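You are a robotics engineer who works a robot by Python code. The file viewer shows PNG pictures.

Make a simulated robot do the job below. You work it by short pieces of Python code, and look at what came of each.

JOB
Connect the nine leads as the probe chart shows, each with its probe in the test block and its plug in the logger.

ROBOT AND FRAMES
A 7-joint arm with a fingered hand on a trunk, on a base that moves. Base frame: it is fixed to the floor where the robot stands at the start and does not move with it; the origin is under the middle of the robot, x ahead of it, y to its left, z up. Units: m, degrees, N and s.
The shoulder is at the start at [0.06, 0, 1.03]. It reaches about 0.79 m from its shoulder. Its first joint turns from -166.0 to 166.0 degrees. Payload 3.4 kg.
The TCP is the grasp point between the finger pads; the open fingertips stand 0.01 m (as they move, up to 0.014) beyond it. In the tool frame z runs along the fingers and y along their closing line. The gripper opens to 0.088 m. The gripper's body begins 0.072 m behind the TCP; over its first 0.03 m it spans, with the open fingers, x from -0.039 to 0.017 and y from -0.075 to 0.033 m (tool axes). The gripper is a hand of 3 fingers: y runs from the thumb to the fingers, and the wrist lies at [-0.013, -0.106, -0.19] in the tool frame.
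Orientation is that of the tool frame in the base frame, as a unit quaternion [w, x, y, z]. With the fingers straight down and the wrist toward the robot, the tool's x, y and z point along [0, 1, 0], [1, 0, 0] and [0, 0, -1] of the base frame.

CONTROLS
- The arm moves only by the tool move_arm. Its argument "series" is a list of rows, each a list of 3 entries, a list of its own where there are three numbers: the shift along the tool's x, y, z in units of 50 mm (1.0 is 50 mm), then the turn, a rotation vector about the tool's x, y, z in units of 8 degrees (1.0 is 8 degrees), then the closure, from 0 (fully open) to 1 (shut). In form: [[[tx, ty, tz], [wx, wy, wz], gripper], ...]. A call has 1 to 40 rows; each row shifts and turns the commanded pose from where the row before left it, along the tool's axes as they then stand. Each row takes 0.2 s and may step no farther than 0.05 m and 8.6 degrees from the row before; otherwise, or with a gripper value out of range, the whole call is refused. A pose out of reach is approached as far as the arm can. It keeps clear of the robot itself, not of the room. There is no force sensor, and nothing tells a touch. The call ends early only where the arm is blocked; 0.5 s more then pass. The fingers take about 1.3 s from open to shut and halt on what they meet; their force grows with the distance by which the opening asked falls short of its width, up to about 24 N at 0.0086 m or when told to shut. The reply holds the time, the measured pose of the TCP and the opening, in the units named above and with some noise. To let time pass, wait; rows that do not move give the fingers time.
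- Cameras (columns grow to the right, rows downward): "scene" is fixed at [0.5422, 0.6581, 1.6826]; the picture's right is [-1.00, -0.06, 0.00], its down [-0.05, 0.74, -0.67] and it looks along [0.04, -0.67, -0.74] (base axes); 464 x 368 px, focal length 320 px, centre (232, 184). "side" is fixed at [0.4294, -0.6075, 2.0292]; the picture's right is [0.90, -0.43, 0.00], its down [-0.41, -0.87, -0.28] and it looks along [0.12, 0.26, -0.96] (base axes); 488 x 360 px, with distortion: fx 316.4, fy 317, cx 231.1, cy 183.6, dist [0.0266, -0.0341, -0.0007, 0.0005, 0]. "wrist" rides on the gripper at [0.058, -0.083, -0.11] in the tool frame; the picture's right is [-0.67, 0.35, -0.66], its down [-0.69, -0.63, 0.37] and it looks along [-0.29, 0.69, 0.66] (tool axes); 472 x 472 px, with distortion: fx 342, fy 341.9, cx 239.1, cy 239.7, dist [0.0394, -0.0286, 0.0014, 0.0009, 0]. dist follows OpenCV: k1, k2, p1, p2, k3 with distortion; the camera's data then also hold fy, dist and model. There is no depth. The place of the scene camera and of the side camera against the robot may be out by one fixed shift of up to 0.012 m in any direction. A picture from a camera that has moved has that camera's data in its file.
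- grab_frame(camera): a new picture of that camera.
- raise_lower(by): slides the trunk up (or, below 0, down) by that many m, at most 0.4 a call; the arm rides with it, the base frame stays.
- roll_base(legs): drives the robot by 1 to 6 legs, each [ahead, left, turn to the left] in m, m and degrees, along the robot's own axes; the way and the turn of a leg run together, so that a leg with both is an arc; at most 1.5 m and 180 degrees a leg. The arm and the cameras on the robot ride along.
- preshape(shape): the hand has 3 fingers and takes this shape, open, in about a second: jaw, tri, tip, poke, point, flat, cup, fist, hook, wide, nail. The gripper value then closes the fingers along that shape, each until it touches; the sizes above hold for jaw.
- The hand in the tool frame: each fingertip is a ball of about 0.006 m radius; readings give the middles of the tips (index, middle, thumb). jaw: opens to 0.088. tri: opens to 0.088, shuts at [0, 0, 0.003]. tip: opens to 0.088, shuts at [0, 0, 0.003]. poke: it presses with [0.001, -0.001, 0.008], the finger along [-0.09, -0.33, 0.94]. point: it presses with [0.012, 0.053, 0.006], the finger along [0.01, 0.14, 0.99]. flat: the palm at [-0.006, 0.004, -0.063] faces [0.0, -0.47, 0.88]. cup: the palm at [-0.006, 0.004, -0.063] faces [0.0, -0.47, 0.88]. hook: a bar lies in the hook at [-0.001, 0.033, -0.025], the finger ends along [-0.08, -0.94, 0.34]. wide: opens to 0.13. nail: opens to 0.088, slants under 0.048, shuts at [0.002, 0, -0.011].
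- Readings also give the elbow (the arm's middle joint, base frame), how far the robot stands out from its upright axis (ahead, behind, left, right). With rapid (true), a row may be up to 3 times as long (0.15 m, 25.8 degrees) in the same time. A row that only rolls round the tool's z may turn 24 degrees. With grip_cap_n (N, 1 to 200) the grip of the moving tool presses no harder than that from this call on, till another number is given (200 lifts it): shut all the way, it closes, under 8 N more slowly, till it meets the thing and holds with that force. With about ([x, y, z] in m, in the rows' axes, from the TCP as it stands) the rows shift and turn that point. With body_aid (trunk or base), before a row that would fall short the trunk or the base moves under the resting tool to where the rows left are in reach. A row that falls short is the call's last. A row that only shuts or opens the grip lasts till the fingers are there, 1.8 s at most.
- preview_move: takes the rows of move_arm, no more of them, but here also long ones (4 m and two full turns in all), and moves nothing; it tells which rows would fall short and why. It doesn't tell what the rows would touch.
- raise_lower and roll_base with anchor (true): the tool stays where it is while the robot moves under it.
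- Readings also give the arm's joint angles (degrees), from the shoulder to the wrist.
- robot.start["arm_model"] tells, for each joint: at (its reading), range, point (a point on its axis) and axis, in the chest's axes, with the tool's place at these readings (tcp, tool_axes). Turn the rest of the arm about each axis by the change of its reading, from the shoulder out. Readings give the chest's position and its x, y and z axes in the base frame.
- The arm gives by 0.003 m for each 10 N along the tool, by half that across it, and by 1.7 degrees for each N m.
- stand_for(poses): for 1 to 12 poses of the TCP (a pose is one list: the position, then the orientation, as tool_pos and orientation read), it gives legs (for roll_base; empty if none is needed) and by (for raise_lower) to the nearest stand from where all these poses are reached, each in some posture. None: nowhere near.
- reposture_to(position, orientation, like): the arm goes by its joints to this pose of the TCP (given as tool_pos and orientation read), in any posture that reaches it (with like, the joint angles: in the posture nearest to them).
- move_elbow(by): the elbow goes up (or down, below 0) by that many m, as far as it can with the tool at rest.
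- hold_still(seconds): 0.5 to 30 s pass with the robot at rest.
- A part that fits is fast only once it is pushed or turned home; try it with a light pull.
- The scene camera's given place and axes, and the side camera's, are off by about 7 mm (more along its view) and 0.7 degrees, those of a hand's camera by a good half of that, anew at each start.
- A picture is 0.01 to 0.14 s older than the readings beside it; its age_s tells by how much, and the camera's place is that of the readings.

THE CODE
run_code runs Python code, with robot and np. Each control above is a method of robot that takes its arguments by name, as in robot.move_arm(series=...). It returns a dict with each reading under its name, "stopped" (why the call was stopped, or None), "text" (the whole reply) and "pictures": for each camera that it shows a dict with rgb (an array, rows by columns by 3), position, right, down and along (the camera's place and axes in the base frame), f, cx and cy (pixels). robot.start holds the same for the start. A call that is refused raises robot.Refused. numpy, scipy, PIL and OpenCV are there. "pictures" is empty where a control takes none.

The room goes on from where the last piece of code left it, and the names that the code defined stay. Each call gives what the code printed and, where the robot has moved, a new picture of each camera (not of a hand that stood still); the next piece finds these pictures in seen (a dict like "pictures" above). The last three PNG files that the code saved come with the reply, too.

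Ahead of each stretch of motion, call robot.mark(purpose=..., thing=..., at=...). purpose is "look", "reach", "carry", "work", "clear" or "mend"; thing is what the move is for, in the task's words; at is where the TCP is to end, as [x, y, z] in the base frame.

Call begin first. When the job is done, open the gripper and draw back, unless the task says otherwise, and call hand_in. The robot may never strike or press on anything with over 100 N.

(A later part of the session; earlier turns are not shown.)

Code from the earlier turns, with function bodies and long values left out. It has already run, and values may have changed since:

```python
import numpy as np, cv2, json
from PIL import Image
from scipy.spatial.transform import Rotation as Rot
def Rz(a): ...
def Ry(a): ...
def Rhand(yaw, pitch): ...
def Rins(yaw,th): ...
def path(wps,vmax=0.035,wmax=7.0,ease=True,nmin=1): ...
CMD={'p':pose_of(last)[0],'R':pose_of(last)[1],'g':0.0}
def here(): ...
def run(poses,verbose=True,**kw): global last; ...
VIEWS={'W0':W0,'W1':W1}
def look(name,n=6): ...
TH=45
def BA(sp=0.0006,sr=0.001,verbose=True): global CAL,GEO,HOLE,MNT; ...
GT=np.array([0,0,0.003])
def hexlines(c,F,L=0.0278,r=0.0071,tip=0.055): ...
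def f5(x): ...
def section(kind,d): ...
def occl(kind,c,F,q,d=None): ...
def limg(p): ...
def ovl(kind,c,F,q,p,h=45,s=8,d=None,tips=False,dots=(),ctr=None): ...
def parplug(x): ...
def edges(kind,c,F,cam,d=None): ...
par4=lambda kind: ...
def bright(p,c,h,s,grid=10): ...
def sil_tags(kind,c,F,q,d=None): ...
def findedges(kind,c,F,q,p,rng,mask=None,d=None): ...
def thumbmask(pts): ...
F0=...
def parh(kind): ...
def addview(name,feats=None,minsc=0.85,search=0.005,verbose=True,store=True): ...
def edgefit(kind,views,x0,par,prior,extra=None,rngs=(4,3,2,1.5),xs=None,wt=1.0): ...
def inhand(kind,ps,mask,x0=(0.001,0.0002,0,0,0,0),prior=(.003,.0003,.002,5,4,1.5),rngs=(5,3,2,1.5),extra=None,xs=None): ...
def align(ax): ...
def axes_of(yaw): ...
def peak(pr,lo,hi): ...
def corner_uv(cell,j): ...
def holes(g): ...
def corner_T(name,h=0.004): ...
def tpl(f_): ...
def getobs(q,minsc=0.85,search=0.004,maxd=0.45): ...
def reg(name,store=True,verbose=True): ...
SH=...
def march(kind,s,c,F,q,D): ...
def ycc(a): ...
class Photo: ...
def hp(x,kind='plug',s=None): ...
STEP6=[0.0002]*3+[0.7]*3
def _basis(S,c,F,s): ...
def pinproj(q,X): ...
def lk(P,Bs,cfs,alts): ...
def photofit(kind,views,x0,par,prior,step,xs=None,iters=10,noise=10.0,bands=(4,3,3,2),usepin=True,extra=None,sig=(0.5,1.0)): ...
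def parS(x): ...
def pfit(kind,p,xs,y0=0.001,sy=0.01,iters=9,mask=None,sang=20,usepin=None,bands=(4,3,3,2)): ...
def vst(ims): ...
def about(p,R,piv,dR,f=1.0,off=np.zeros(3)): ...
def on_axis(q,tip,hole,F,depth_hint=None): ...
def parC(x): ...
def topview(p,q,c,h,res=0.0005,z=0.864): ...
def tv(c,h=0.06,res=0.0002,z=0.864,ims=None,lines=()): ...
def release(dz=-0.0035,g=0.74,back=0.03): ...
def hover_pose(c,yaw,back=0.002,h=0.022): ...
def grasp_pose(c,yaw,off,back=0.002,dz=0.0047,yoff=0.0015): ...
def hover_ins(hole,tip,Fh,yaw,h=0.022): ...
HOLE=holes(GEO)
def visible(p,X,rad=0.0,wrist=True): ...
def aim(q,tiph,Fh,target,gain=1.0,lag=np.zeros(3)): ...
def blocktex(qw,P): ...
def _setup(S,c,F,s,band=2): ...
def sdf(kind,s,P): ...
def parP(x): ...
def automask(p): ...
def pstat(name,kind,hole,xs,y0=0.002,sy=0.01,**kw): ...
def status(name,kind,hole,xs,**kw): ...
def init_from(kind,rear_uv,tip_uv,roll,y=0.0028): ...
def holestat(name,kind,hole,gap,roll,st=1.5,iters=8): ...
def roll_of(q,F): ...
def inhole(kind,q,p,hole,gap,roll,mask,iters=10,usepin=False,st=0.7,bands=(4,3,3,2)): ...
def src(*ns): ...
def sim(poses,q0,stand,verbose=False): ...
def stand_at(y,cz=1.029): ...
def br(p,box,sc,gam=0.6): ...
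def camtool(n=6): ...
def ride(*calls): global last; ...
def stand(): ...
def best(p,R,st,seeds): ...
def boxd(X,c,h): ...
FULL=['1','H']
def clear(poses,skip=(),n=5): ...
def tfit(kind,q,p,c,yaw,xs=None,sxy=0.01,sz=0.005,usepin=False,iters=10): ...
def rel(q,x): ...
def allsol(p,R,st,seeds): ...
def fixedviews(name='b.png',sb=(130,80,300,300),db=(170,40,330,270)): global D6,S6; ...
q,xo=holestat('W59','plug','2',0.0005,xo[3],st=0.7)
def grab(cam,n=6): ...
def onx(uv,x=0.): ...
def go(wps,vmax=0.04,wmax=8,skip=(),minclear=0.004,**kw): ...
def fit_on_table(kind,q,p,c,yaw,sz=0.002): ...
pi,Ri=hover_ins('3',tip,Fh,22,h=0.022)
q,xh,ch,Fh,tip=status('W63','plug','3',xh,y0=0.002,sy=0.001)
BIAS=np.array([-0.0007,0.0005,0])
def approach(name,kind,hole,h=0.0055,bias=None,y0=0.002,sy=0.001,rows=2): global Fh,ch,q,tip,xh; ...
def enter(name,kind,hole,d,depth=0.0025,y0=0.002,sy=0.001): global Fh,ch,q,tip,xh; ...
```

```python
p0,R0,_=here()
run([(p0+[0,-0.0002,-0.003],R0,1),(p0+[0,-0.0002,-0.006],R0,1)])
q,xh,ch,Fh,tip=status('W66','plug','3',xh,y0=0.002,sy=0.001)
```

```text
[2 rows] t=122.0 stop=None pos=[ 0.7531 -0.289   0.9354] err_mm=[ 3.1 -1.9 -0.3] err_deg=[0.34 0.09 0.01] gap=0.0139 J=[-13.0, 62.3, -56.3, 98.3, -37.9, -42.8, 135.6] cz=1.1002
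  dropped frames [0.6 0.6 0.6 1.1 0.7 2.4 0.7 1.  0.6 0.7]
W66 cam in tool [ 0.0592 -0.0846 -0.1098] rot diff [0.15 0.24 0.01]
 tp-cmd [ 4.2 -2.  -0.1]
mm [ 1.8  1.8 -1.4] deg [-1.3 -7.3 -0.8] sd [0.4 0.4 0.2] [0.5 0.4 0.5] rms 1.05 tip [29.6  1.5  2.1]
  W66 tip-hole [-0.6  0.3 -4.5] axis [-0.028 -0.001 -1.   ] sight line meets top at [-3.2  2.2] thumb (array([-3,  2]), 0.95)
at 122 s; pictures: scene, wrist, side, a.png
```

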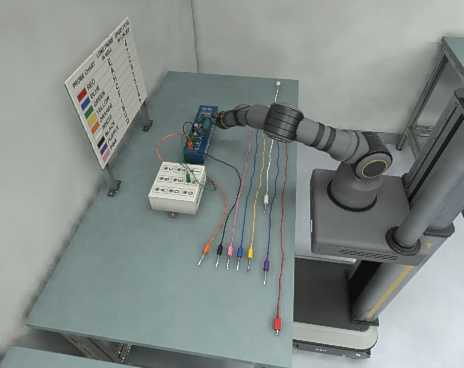

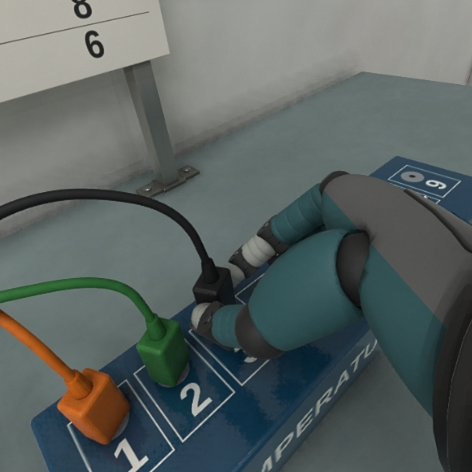

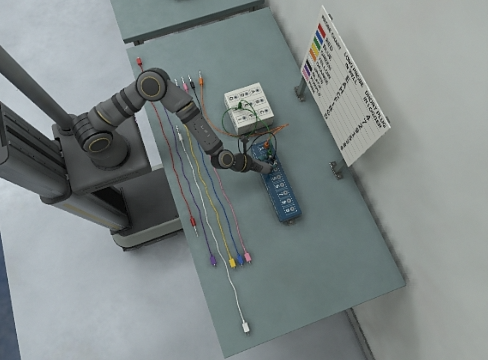

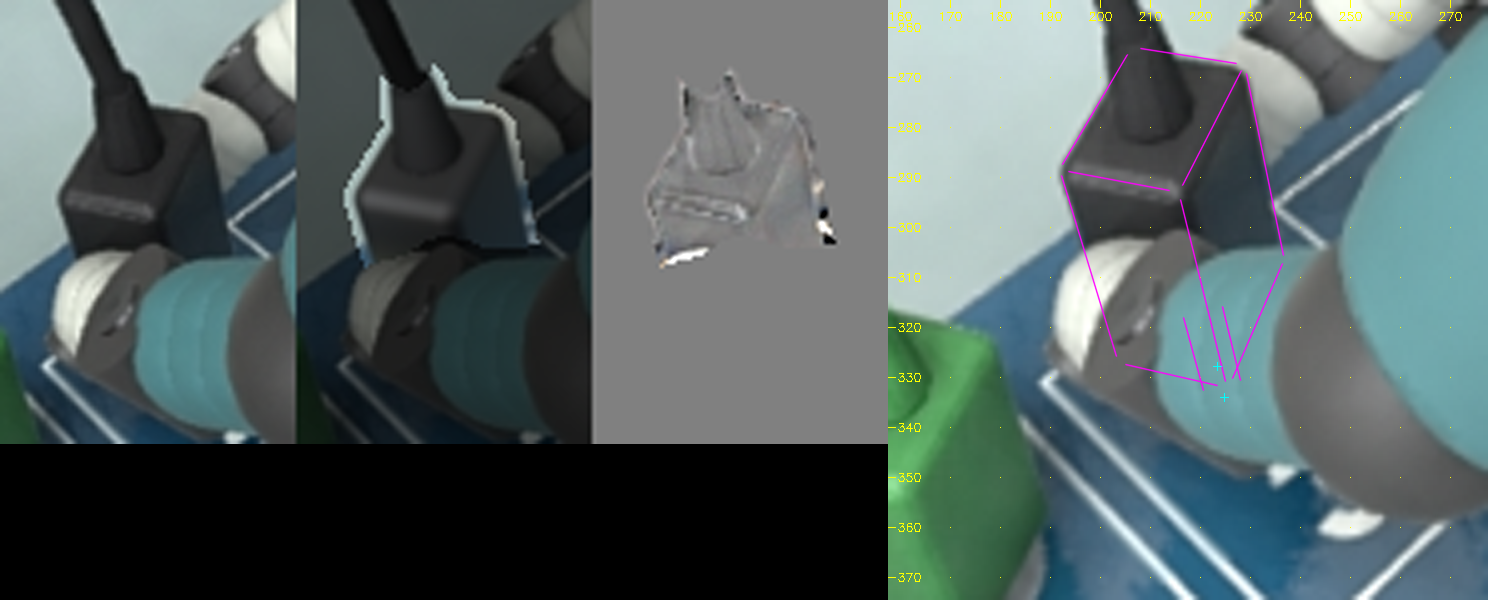

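```python
def home(name,kind,hole,d=(0,0),press=0.003,pull=0.0075,cap=22):
    global q,xo
    depth=-(q['tp']+q['tR']@tip-HOLE[hole])[2]; rem=SH[kind]['pin']-0.0006-depth; ro=roll_of(q,Fh); p0,R0,_=here(); d=np.r_[d,0]
    zs=list(np.linspace(0,rem,max(2,int(np.ceil(rem/0.009)))+1)[1:])+[rem+press]
    run([(p0+d+[0,0,-z],R0,1) for z in zs],grip_cap_n=cap)
    q,xo=holestat(name,kind,hole,0.0005,ro,st=0.7)
    if xo[2]>0.0016: print('NOT HOME'); return False
    if pull:
        p0,R0,_=here(); run([(p0+[0,0,pull*0.55],R0,1),(p0+[0,0,pull],R0,1)])
        q,xo=holestat(name+'p',kind,hole,0.0005,xo[3],st=0.7)
    return True
home('W67','plug','3',[-0.0005,0])
```

```text
[3 rows] t=123.0 stop=None pos=[ 0.7527 -0.289   0.9285] err_mm=[ 3.2 -1.9  4.7] err_deg=[ 0.15 -0.31  0.  ] gap=0.0139 J=[-12.3, 63.5, -55.6, 98.1, -35.9, -43.6, 134.2] cz=1.1
W67 cam in tool [ 0.0582 -0.0827 -0.1101] rot diff [-0.01 -0.03  0.1 ]
 tp-cmd [ 3.3 -2.8  4.6]
  try 2.7 1.47  try 4.0 1.11
 in hole: lateral [-0.2 -0.3] gap mm 4.0 +- 0.3 roll,tilt [-158.3    1.9   -0.8] rms 1.11 centre in F0 [ 0.2  2.5 -2.1]
 thumb (array([-2, -4]), 0.94)
NOT HOME
at 123 s; pictures: scene, wrist, side, a.png
```

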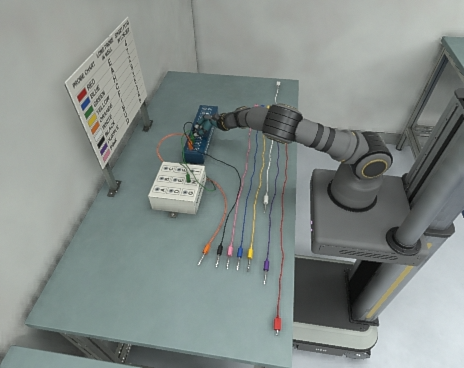

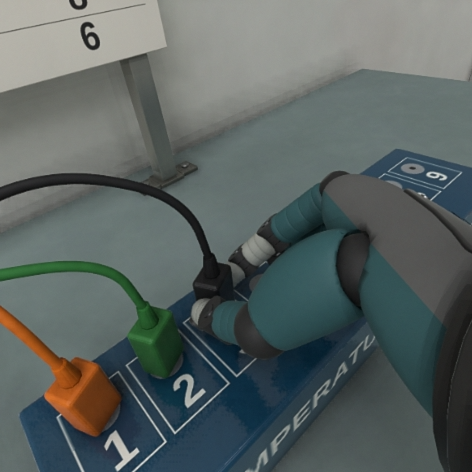

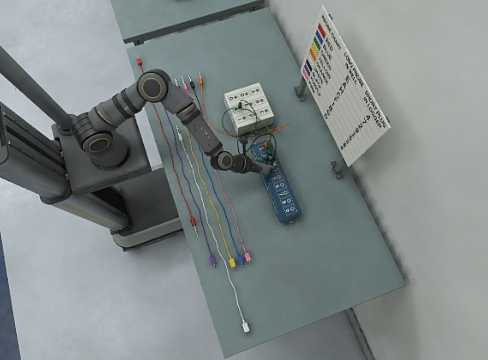

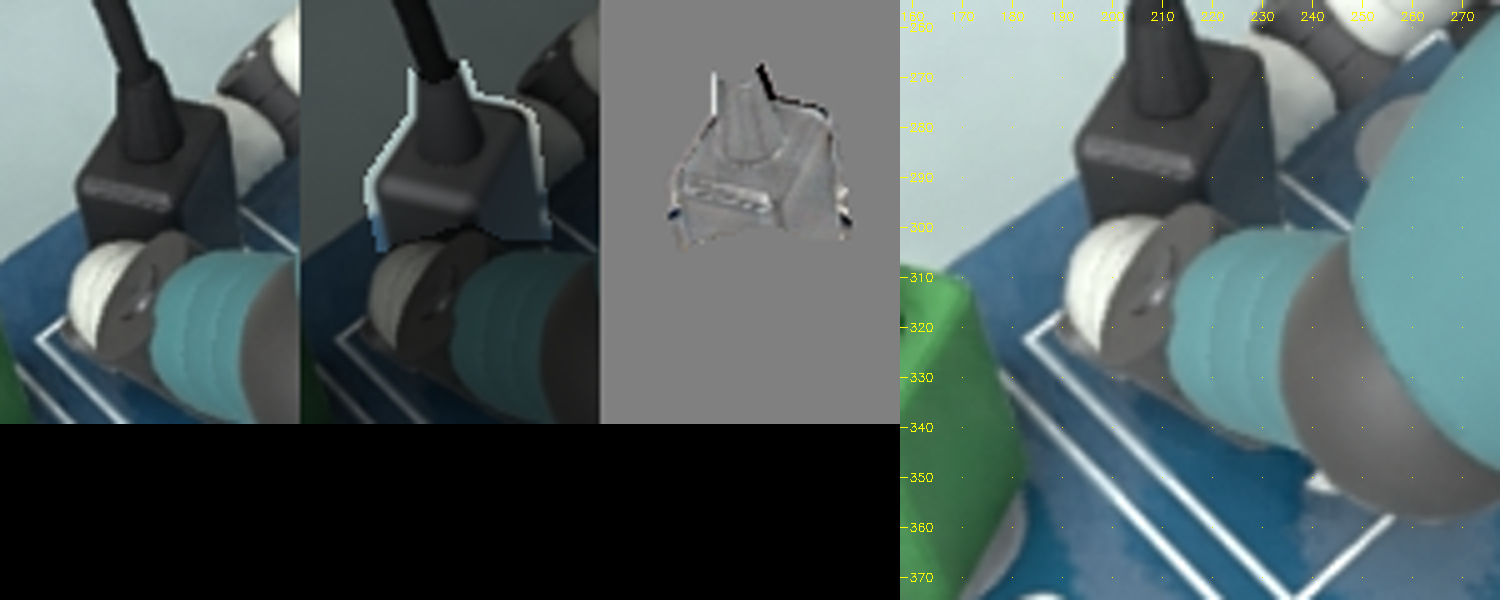

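```python
def infit(name,kind,hole,gap,roll,st=6,xs=None):
    p=VIEWS[name]; q=CAL[name]; s=dict(SH[kind],pin=0.003); pin=SH[kind]['pin']
    def par(x):   # pivot half way down the buried pin
        F=Rot.from_rotvec(np.radians([x[4],x[5],0])).as_matrix()@Rz(x[3])@Ry(90); dp=(pin-gap)/2
        return [(HOLE[hole]+[x[0],x[1],-dp]-F[:,0]*(s['L']/2+x[2]+dp),F,s)]
    x,sd_,e,PH=photofit(kind,[(q,p,automask(p))],[0,0,gap,roll,0,0],par,[.0005,.0005,.01,30,st,st],STEP6,iters=12,usepin=False,xs=xs)
    c,F,_=par(x)[0]; print(' free tilt: lat',(x[:2]*1000).round(1),'gap',round(x[2]*1000,1),'ang',x[3:].round(1),'sd',sd_[3:].round(1),'rms',round(e,2),'centre off axis',((c-HOLE[hole])[:2]*1000).round(1),'in F0',(F0.T@(q['tR'].T@(c-q['tp'])-GT)*1000).round(1))
    return x,c,F
infit('W67','plug','3',0.004,-158); infit('W53','plug','2',0.001,-157); infit('W58','plug','2',0.001,-160); infit('W57','plug','2',0.003,-157);infit('W54','plug','2',0.001,-153); infit('W59','plug','2',0.001,-157)
xx=pstat('W67','plug','3',xh,0.002,0.002)
```

```text
free tilt: lat [-0.3  0.1] gap 4.2 ang [-157.5    2.4   -0.6] sd [0.5 0.3 0.4] rms 1.03 centre off axis [-0.5 -0.9] in F0 [ 0.   2.5 -2. ]
 free tilt: lat [-0.2  0. ] gap 1.1 ang [-156.6    1.3   -1.4] sd [0.5 0.4 0.5] rms 1.18 centre off axis [-0.7 -0.4] in F0 [-2.   2.9 -3. ]
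 free tilt: lat [-0.2 -0.1] gap 1.5 ang [-162.1    2.5   -1. ] sd [0.6 0.4 0.5] rms 1.11 centre off axis [-0.6 -1. ] in F0 [-1.8  2.  -2.8]
 free tilt: lat [-0.2 -0.1] gap 2.4 ang [-157.1    2.1   -0.3] sd [0.6 0.4 0.5] rms 1.11 centre off axis [-0.3 -0.9] in F0 [ 0.3  2.2 -2.1]
 free tilt: lat [-0.1  0.1] gap 0.8 ang [-153.     0.3    0.1] sd [0.6 0.4 0.5] rms 1.17 centre off axis [-0.1 -0. ] in F0 [ 1.9  2.6 -1.1]
 free tilt: lat [-0.4  0.1] gap 0.7 ang [-157.3    1.5    1. ] sd [0.8 0.3 0.5] rms 1.15 centre off axis [-0.1 -0.5] in F0 [ 30.2   2.8 -34.1]
mm [-0.9  1.5 -1.6] deg [-0.6 -4.6 -2.4] sd [0.7 0.7 0.3] [0.6 0.4 0.8] rms 1.11 tip [27.1  0.3  0.7]
  W67 tip-hole [-1.1  1.1 -9. ] axis [ 0.01   0.045 -0.999] sight line meets top at [-6.6  4.7] thumb (array([-2, -4]), 0.94)
at 123 s; pictures: none, as the robot has not moved
```

```python
p0,R0,_=here()
run([(p0+[0.0007,0.0019,0],R0,1)])
q,xo=holestat('W68','plug','3',0.001,xo[3],st=1.0); x_,c_,F_=infit('W68','plug','3',xo[2],xo[3])
```

```text
[1 rows] t=123.6 stop=None pos=[ 0.7519 -0.2889  0.9265] err_mm=[ 1.7 -3.7  2.7] err_deg=[ 0.23 -0.19 -0.19] gap=0.0138 J=[-12.6, 63.6, -55.5, 98.2, -35.5, -43.4, 133.9] cz=1.0998
W68 cam in tool [ 0.0573 -0.0827 -0.1081] rot diff [0.14 0.11 0.01]
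 tp-cmd [ 3.  -3.9  2.3]
  try 1.4 1.02  try 1.5 1.05
 in hole: lateral [-0.1 -0.1] gap mm 1.4 +- 0.2 roll,tilt [-157.1    1.    -0.3] rms 1.02 centre in F0 [ 0.4  2.7 -1.9]
 thumb (array([-2, -3]), 0.95)
 free tilt: lat [-0.1 -0. ] gap 1.4 ang [-157.1    1.1   -0.2] sd [0.4 0.3 0.4] rms 1.02 centre off axis [-0.2 -0.4] in F0 [ 0.5  2.8 -1.9]
at 124 s; pictures: scene, wrist, side, a.png
```

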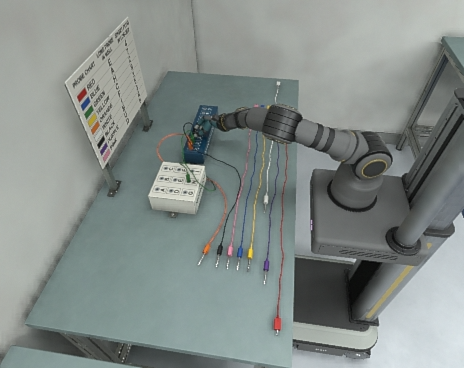

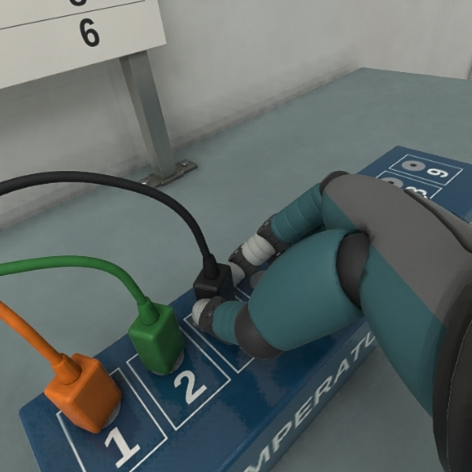

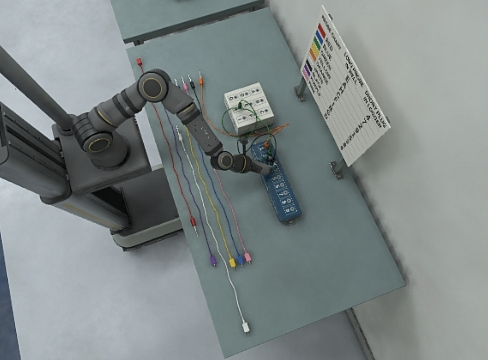

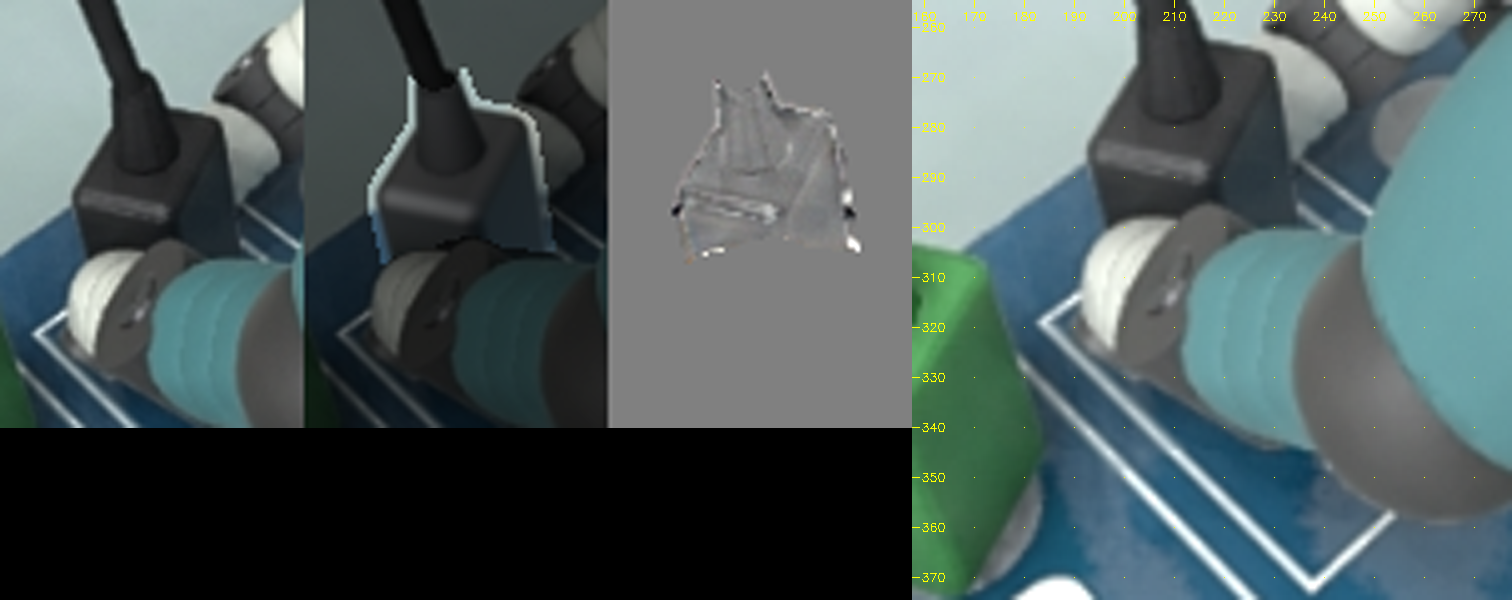

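```python
p0,R0,_=here()
run([(p0+[0.0006,0.0015,-0.003],R0,1)])
q,xo=holestat('W69','plug','3',0.0005,xo[3],st=1.0); x_,c_,F_=infit('W69','plug','3',xo[2],xo[3])
for h,r_ in(('1',-158),('2',-157)): infit('W69','plug',h,0.001,r_)
```

```text
[1 rows] t=124.3 stop=None pos=[ 0.7523 -0.286   0.9251] err_mm=[ 1.5 -2.3  4.3] err_deg=[ 0.15 -0.31 -0.25] gap=0.0138 J=[-12.8, 63.8, -55.3, 98.4, -34.7, -43.2, 133.5] cz=1.1
W69 cam in tool [ 0.0569 -0.0801 -0.1078] rot diff [ 0.16  0.01 -0.03]
 tp-cmd [ 2.8 -4.2  3.4]
  try -0.5 0.99  try 0.5 1.11
 in hole: lateral [0.  0.1] gap mm -0.5 +- 0.3 roll,tilt [-156.5   -0.6    0.6] rms 0.99 centre in F0 [ 0.4  3.3 -1.6]
 thumb (array([-1, -3]), 0.96)
 free tilt: lat [-0.1  0.1] gap -0.4 ang [-156.5   -0.5    0.7] sd [0.5 0.3 0.5] rms 0.99 centre off axis [0.1 0.3] in F0 [ 0.4  3.2 -1.6]
 free tilt: lat [-0.4  0. ] gap 0.4 ang [-158.8   -0.6    0.2] sd [0.2 0.1 0.2] rms 1.57 centre off axis [-0.3  0.2] in F0 [  2.1 -53.9 -30.1]
 free tilt: lat [-0.7  0.2] gap 1.2 ang [-157.9    1.     0.5] sd [0.5 0.2 0.4] rms 1.16 centre off axis [-0.5 -0.2] in F0 [  0.1 -25.1 -15.4]
at 124 s; pictures: scene, wrist, side, a.png
```

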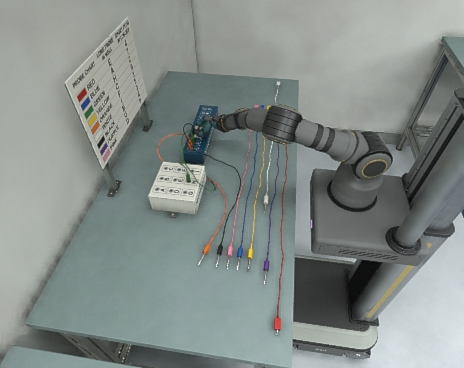

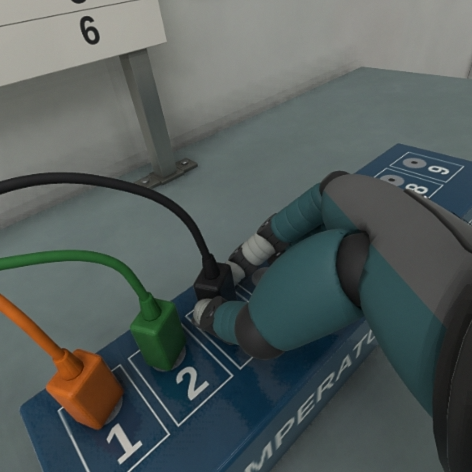

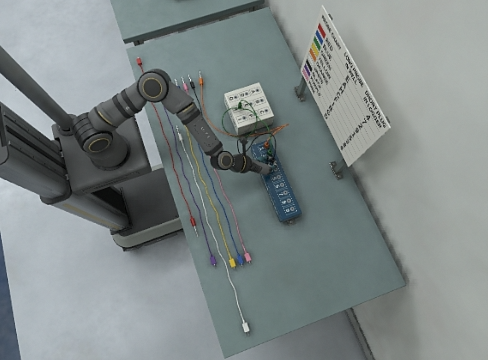

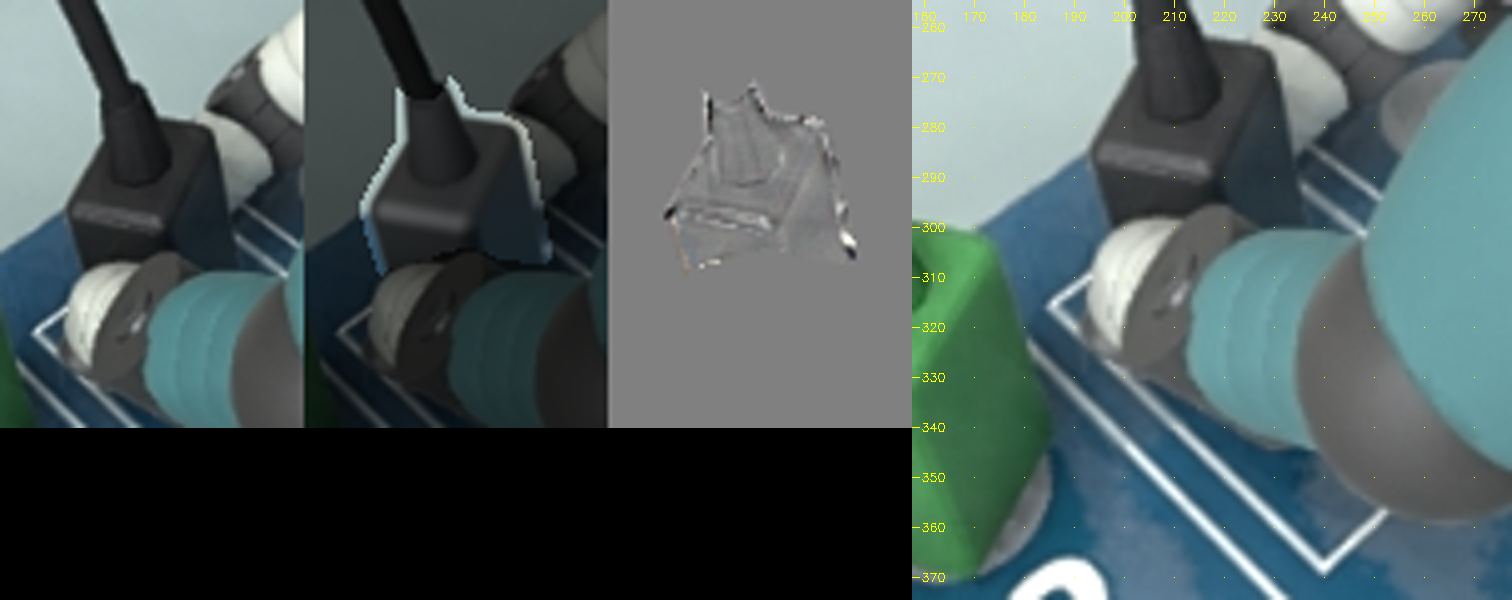

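```python
p0,R0,_=here()
run([(p0+[-0.0005,-0.001,0.006],R0,1),(p0+[-0.001,-0.002,0.0115],R0,1)])
q,xo=holestat('W70','plug','3',-0.0005,xo[3],st=1.0); x_,c_,F_=infit('W70','plug','3',xo[2],xo[3])
```

```text
[2 rows] t=125.1 stop=None pos=[ 0.7531 -0.2851  0.9271] err_mm=[ 3.3  0.6 -5.2] err_deg=[ 0.23  0.33 -0.14] gap=0.013 J=[-13.0, 62.3, -55.3, 99.0, -36.6, -42.6, 133.9] cz=1.0989
  dropped frames [2.9 0.6 0.9 0.7 0.9 1.  0.8 1. ]
W70 cam in tool [ 0.0586 -0.0813 -0.1114] rot diff [0.03 0.04 0.06]
 tp-cmd [ 3.7 -1.  -4.4]
  try -0.5 1.09  try -0.1 1.16
 in hole: lateral [-0.1  0.2] gap mm -0.5 +- 0.3 roll,tilt [-152.3   -1.9   -0.7] rms 1.09 centre in F0 [ 4.   4.  -0.7]
 thumb (array([5, 0]), 0.96)
 free tilt: lat [-0.2  0.1] gap -0.0 ang [-152.    -2.1   -1. ] sd [0.6 0.3 0.4] rms 1.08 centre off axis [-0.6  0.9] in F0 [ 3.6  3.6 -0.5]
at 125 s; pictures: scene, wrist, side, a.png
```

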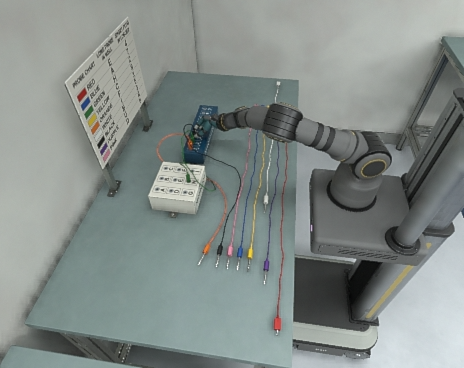

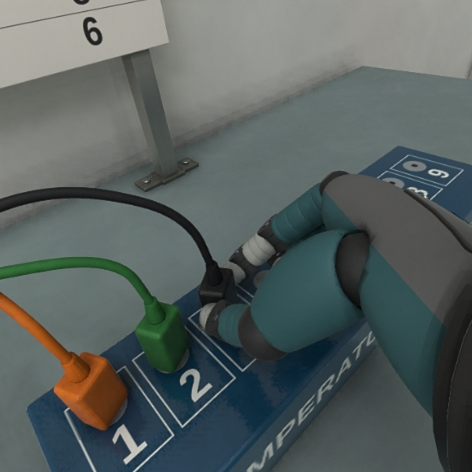

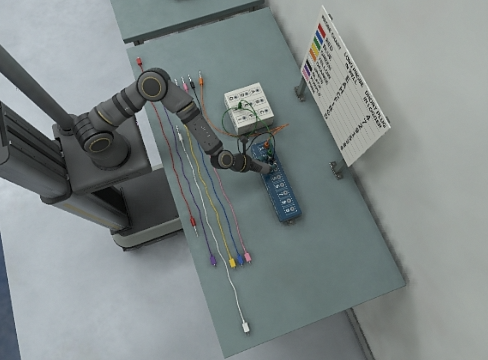

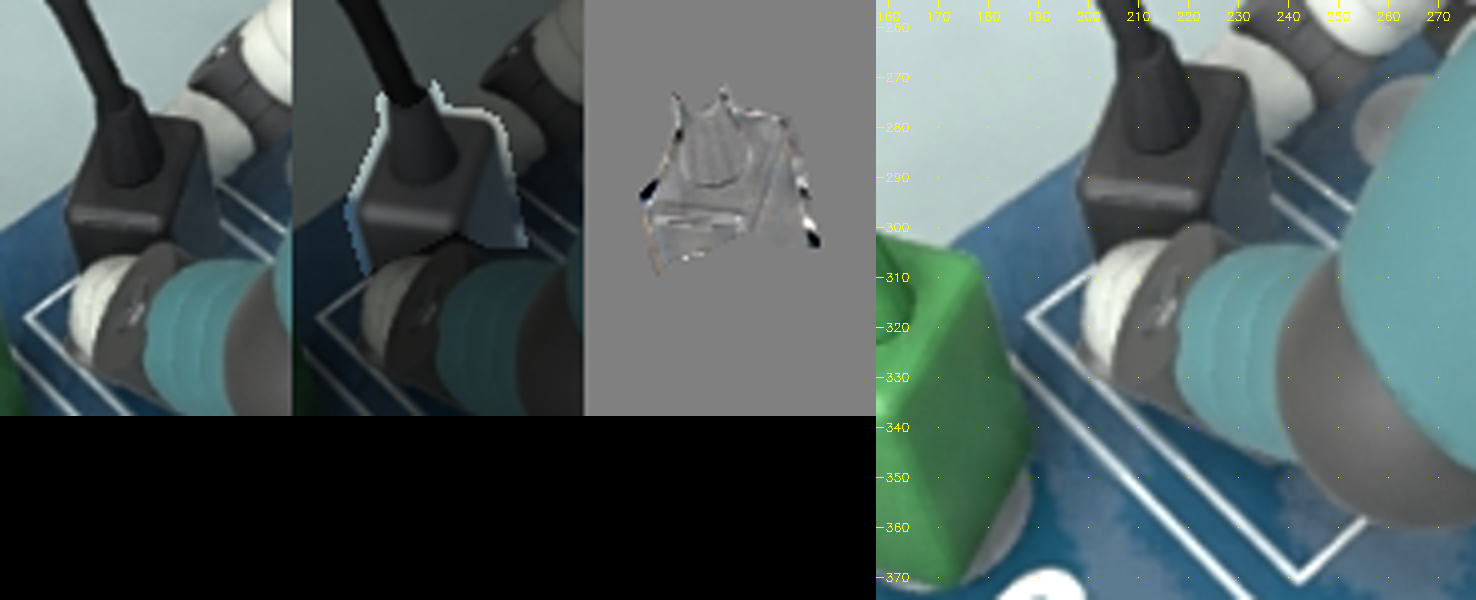

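```python
p0,R0,_=here()
run([(p0+[0.0003,-0.0014,0.0025],R0,1)])
q,xo=holestat('W71','plug','3',0.0,xo[3],st=1.0); x_,c_,F_=infit('W71','plug','3',xo[2],xo[3])
```

```text
[1 rows] t=125.9 stop=None pos=[ 0.7523 -0.2871  0.9293] err_mm=[ 2.2 -0.  -5.5] err_deg=[ 0.29  0.61 -0.1 ] gap=0.0122 J=[-12.8, 62.1, -55.2, 98.9, -37.3, -42.6, 134.2] cz=1.0991
W71 cam in tool [ 0.0578 -0.083  -0.1092] rot diff [ 0.05 -0.08  0.07]
 tp-cmd [ 3.3  0.1 -6. ]
  try -0.5 1.09  try -0.7 1.31
 in hole: lateral [-0.1  0.1] gap mm -0.5 +- 0.3 roll,tilt [-149.8   -1.6   -1.3] rms 1.09 centre in F0 [ 4.9  3.8 -0.6]
 thumb (array([5, 1]), 0.95)
 free tilt: lat [-0.1  0.1] gap 0.2 ang [-149.8   -1.8   -1.9] sd [0.6 0.3 0.5] rms 1.07 centre off axis [-0.8  0.8] in F0 [ 4.2  3.3 -0.4]
at 126 s; pictures: scene, wrist, side, a.png
```

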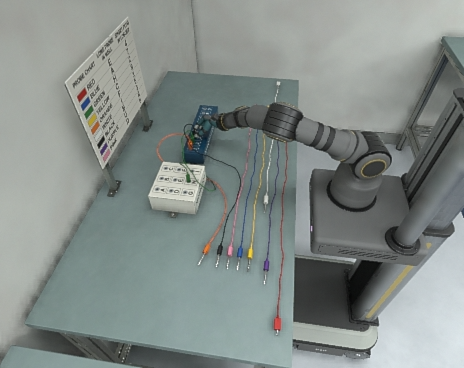

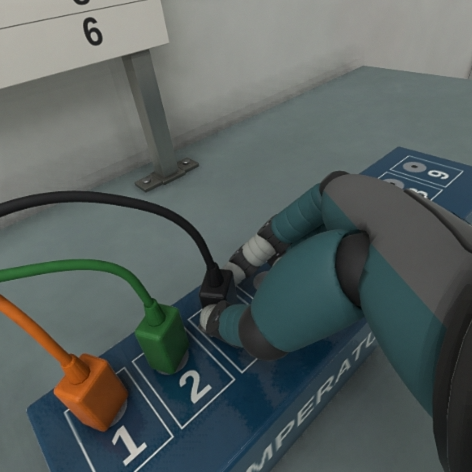

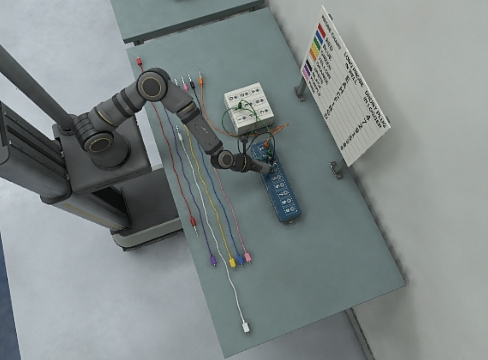

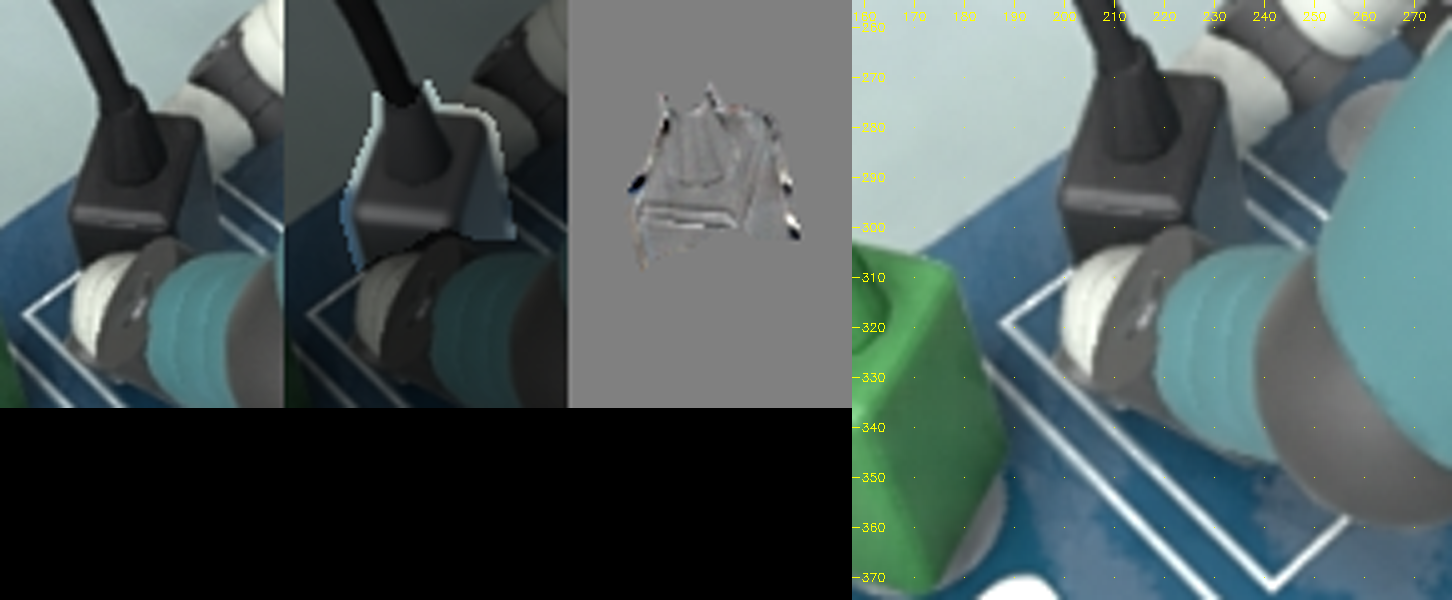

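```python
def letgo(name,thing,dz,g=0.72,back=0.04,d=(0,0)):
    p0,R0,_=here(); p1=p0+[d[0],d[1],dz]; pb=p1-R0[:,2]*back
    robot.mark(purpose='clear',thing=thing,at=list(pb))
    run([(p1,R0,1),(p1,R0,g)]+path([(p1,R0,g),(pb,R0,g)],vmax=0.025))
    look(name,12); return reg(name)
q=letgo('W72','black plug in socket 3',-0.0065,d=(0.0005,-0.0007))
FULL.append('3')
for h in '123': infit('W72','plug',h,0.0005,-157,st=3)
Image.fromarray(bright(VIEWS['W72'],(120,360),105,5,20)).save('a.png')
```

```text
[5 rows] t=128.3 stop=None pos=[ 0.7237 -0.2992  0.9514] err_mm=[ 1.9  0.  -2.2] err_deg=[0.34 0.09 0.01] gap=0.0276 J=[-12.7, 58.0, -58.3, 104.0, -40.9, -46.4, 134.0] cz=1.0989
W72 cam in tool [ 0.0588 -0.084  -0.1095] rot diff [-0.03  0.15  0.12]
W72 reg 12 feats {} d [ 0.6 -1.2  0.2] [-0.07 -0.    0.05] sd [0.1 0.1 0.2] tp-cmd [ 2.7 -0.1 -1.8]
 free tilt: lat [-0.9 -0.1] gap 1.0 ang [-159.3   -0.7    0.6] sd [0.3 0.1 0.3] rms 1.64 centre off axis [-0.6  0.2] in F0 [ 32.4 -53.8 -58.3]
 free tilt: lat [-0.4  0.2] gap 0.8 ang [-157.2    1.3    0.8] sd [0.7 0.2 0.5] rms 1.19 centre off axis [-0.1 -0.3] in F0 [ 31.2 -24.7 -44.1]
 free tilt: lat [-0.1 -0. ] gap -0.1 ang [-152.7   -0.1   -0.2] sd [0.7 0.3 0.6] rms 0.98 centre off axis [-0.2  0. ] in F0 [ 30.6   3.5 -29.6]
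at 128 s; pictures: scene, wrist, side, a.png
```

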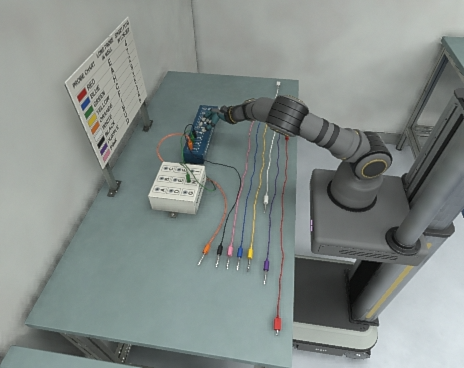

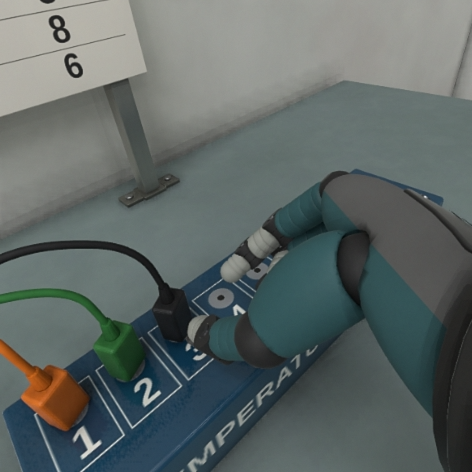

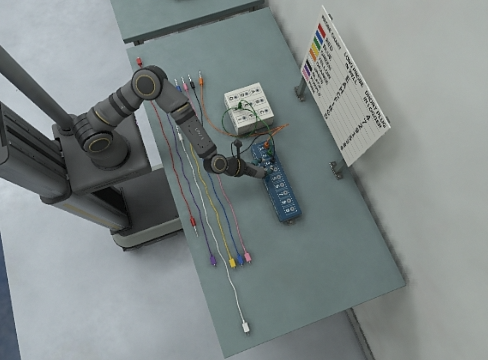

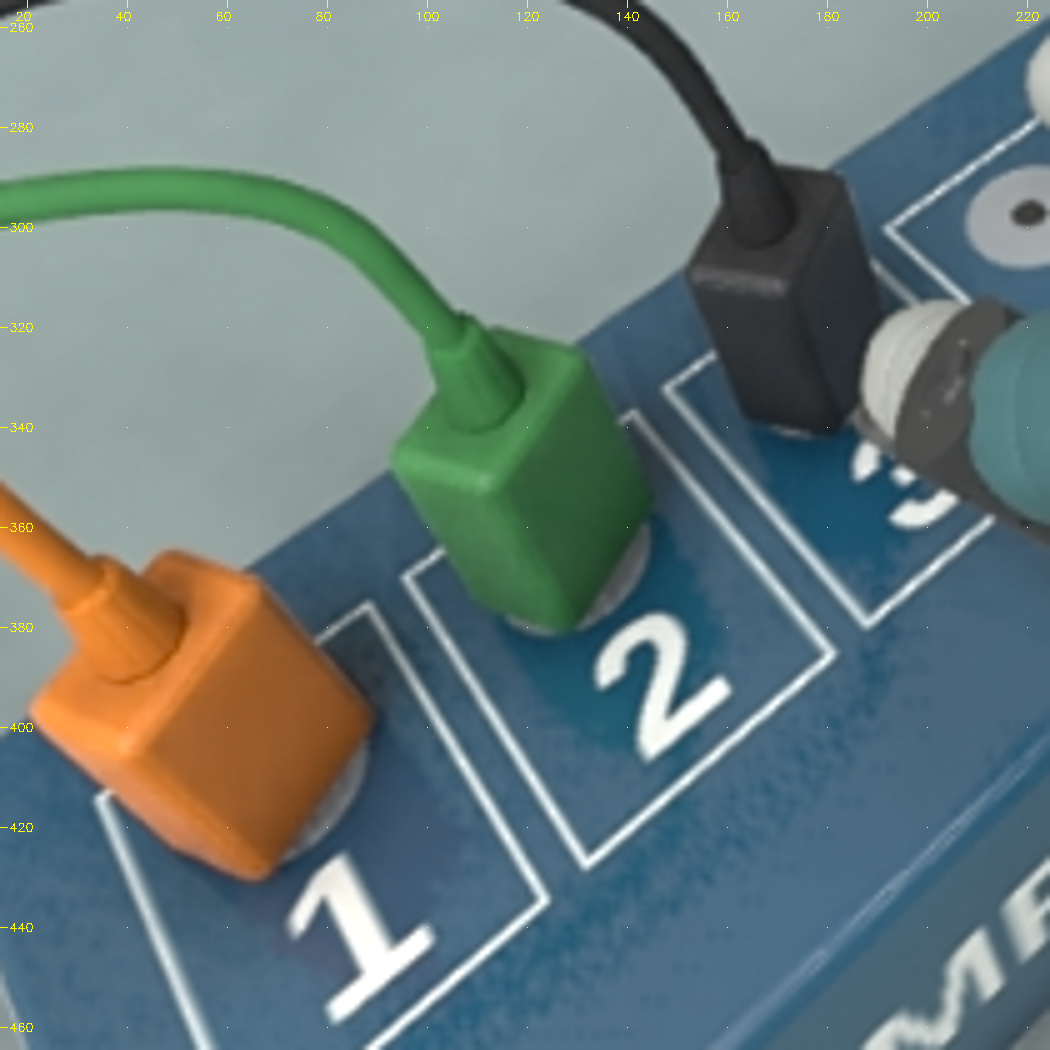

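```python
R1=Rins(0,TH); off=q['tp']-CMD['p']; off[1]-=0.002
Gw=HOLE['2']+[0,0,0.038]-R1[:,1]*0.0008
p1=Gw-R1@GT-off
robot.mark(purpose='reach',thing='green plug in socket 2',at=list(p1))
go([(p1+[-0.024,-0.004,0.008],Rins(3,TH),0.8),(p1,R1,0.8)],vmax=0.02,wmax=6,skip=('2',))
p=look('W73',10); q=reg('W73')
x_,c_,F_=infit('W73','plug','2',0.0008,-157,st=3)
Image.fromarray(bright(p,(200,320),90,5,20)).save('a.png')
```

```text
clear mm: [(7, 'thumb2', '1', 5), (10, 'index', '3', 5), (17, 'tcp', '1', 5), (22, 'tcp', '3', 5), (22, 'thumb', '1', 5)]
[6 rows] t=130.0 stop=None pos=[ 0.7586 -0.256   0.9492] err_mm=[ 2.2 -1.1 -1.2] err_deg=[ 0.6  -0.03 -0.25] gap=0.0154 J=[-26.7, 54.0, -54.0, 100.6, -36.6, -6.4, 144.5] cz=1.1016
W73 cam in tool [ 0.058  -0.0834 -0.1091] rot diff [ 0.11  0.13 -0.07]
W73 reg 6 feats {'1k0': 0.09, '1k2': 0.07, '1k3': 0.06, '2k2': 0.01, '8': 0.05, '9': 0.05} d [ 0.7 -0.2  0.8] [ 0.01 -0.01 -0.04] sd [0.1 0.1 0.3] tp-cmd [ 3.3 -1.3 -0.9]
 free tilt: lat [-0.1  0.2] gap -0.5 ang [-159.3    3.1    1.2] sd [1.9 1.  0.7] rms 1.35 centre off axis [ 0.4 -0.9] in F0 [25.4  2.8  0.2]
at 130 s; pictures: scene, wrist, side, a.png
```

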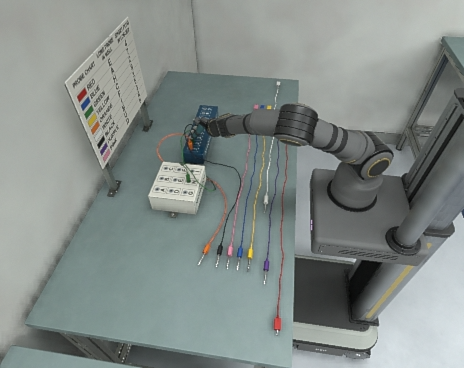

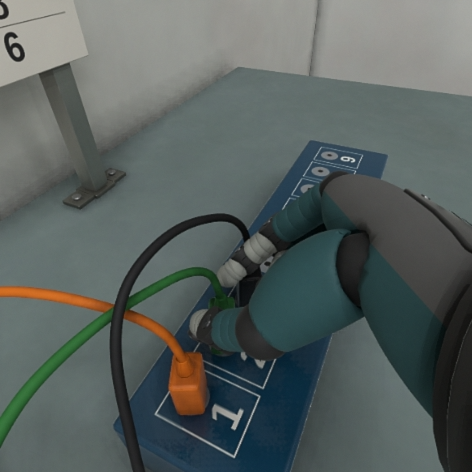

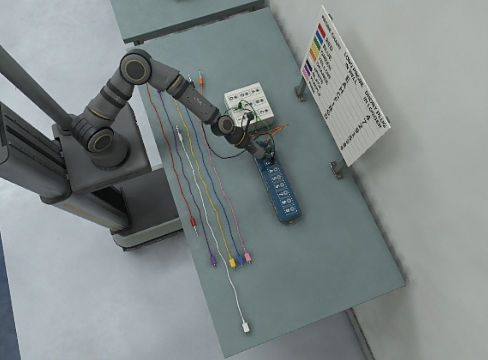

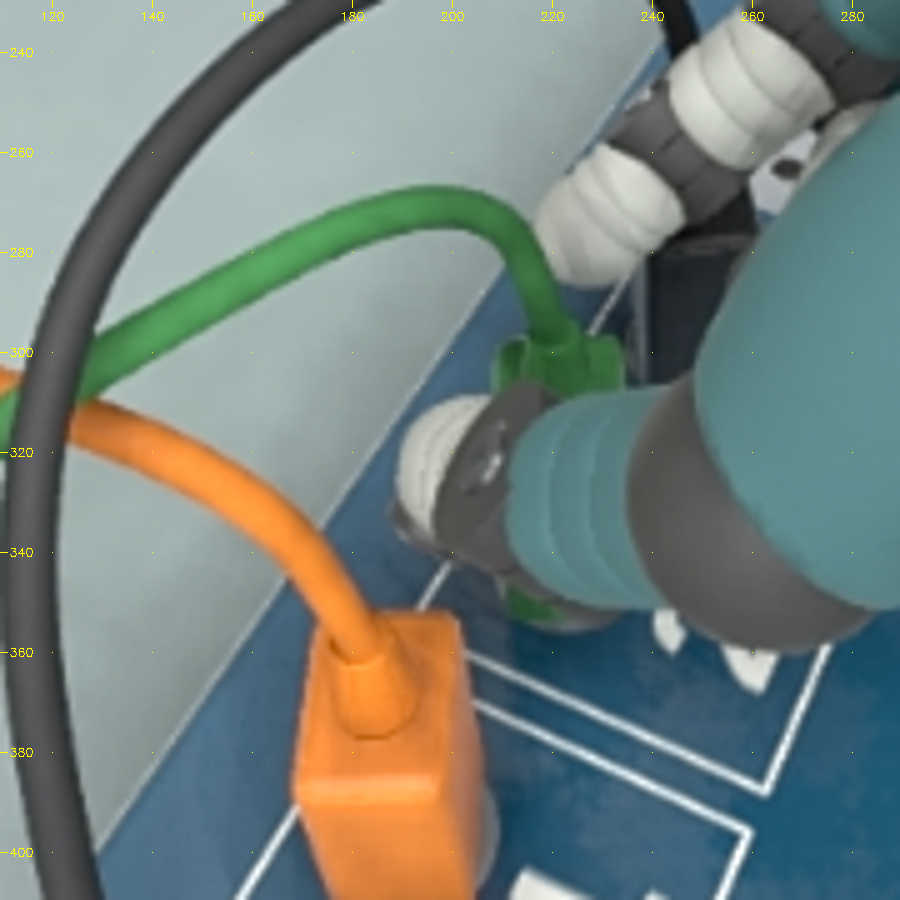

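```python
p0,R0,_=here()
robot.mark(purpose='work',thing='green plug in socket 2',at=list(p0+[0,0,-0.012]))
run([(p0+[0,0,-0.002],R0,0.88),(p0+[0,0,-0.002],R0,1)],grip_cap_n=12)
run([(p0+[0,0.0005,-0.008],R0,1),(p0+[0,0.001,-0.014],R0,1)])
p=look('W74',10); q=reg('W74'); print(p['tips'])
x_,c_,F_=infit('W74','plug','2',0.0003,-157,st=3)
Image.fromarray(bright(p,(200,320),90,5,20)).save('a.png')
```

```text
[2 rows] t=131.8 stop=None pos=[ 0.7592 -0.2551  0.9485] err_mm=[ 2.8 -0.2  0.1] err_deg=[ 0.45 -0.03 -0.19] gap=0.0002 J=[-26.7, 54.3, -54.1, 100.5, -36.3, -6.6, 144.5] cz=1.1016
[2 rows] t=132.9 stop=None pos=[ 0.7604 -0.2549  0.9433] err_mm=[ 4.  -1.   6.9] err_deg=[ 0.51 -0.54 -0.04] gap=0.0002 J=[-27.4, 56.3, -54.9, 100.2, -34.4, -7.8, 144.7] cz=1.1005
W74 cam in tool [ 0.0586 -0.0837 -0.1101] rot diff [0.18 0.11 0.05]
W74 reg 7 feats {'c0': 0.23, '1k0': 0.12, '1k2': 0.05, '1k3': 0.08, '2k2': 0.01, '8': 0.17, '9': 0.1} d [ 1.2 -0.1 -0.1] [0.03 0.02 0.02] sd [0.1 0.1 0.3] tp-cmd [ 5.4 -0.8  7.6]
[[ 0.0032 -0.0017  0.0012]
 [-0.0071 -0.0013 -0.0493]
 [ 0.002  -0.0038  0.0017]]
 free tilt: lat [-0.5 -0.1] gap -0.4 ang [-162.4   -0.5   -1.4] sd [2.7 1.6 1.1] rms 1.2 centre off axis [-1.   0.1] in F0 [19.6  3.1  3.9]
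at 133 s; pictures: scene, wrist, side, a.png
```

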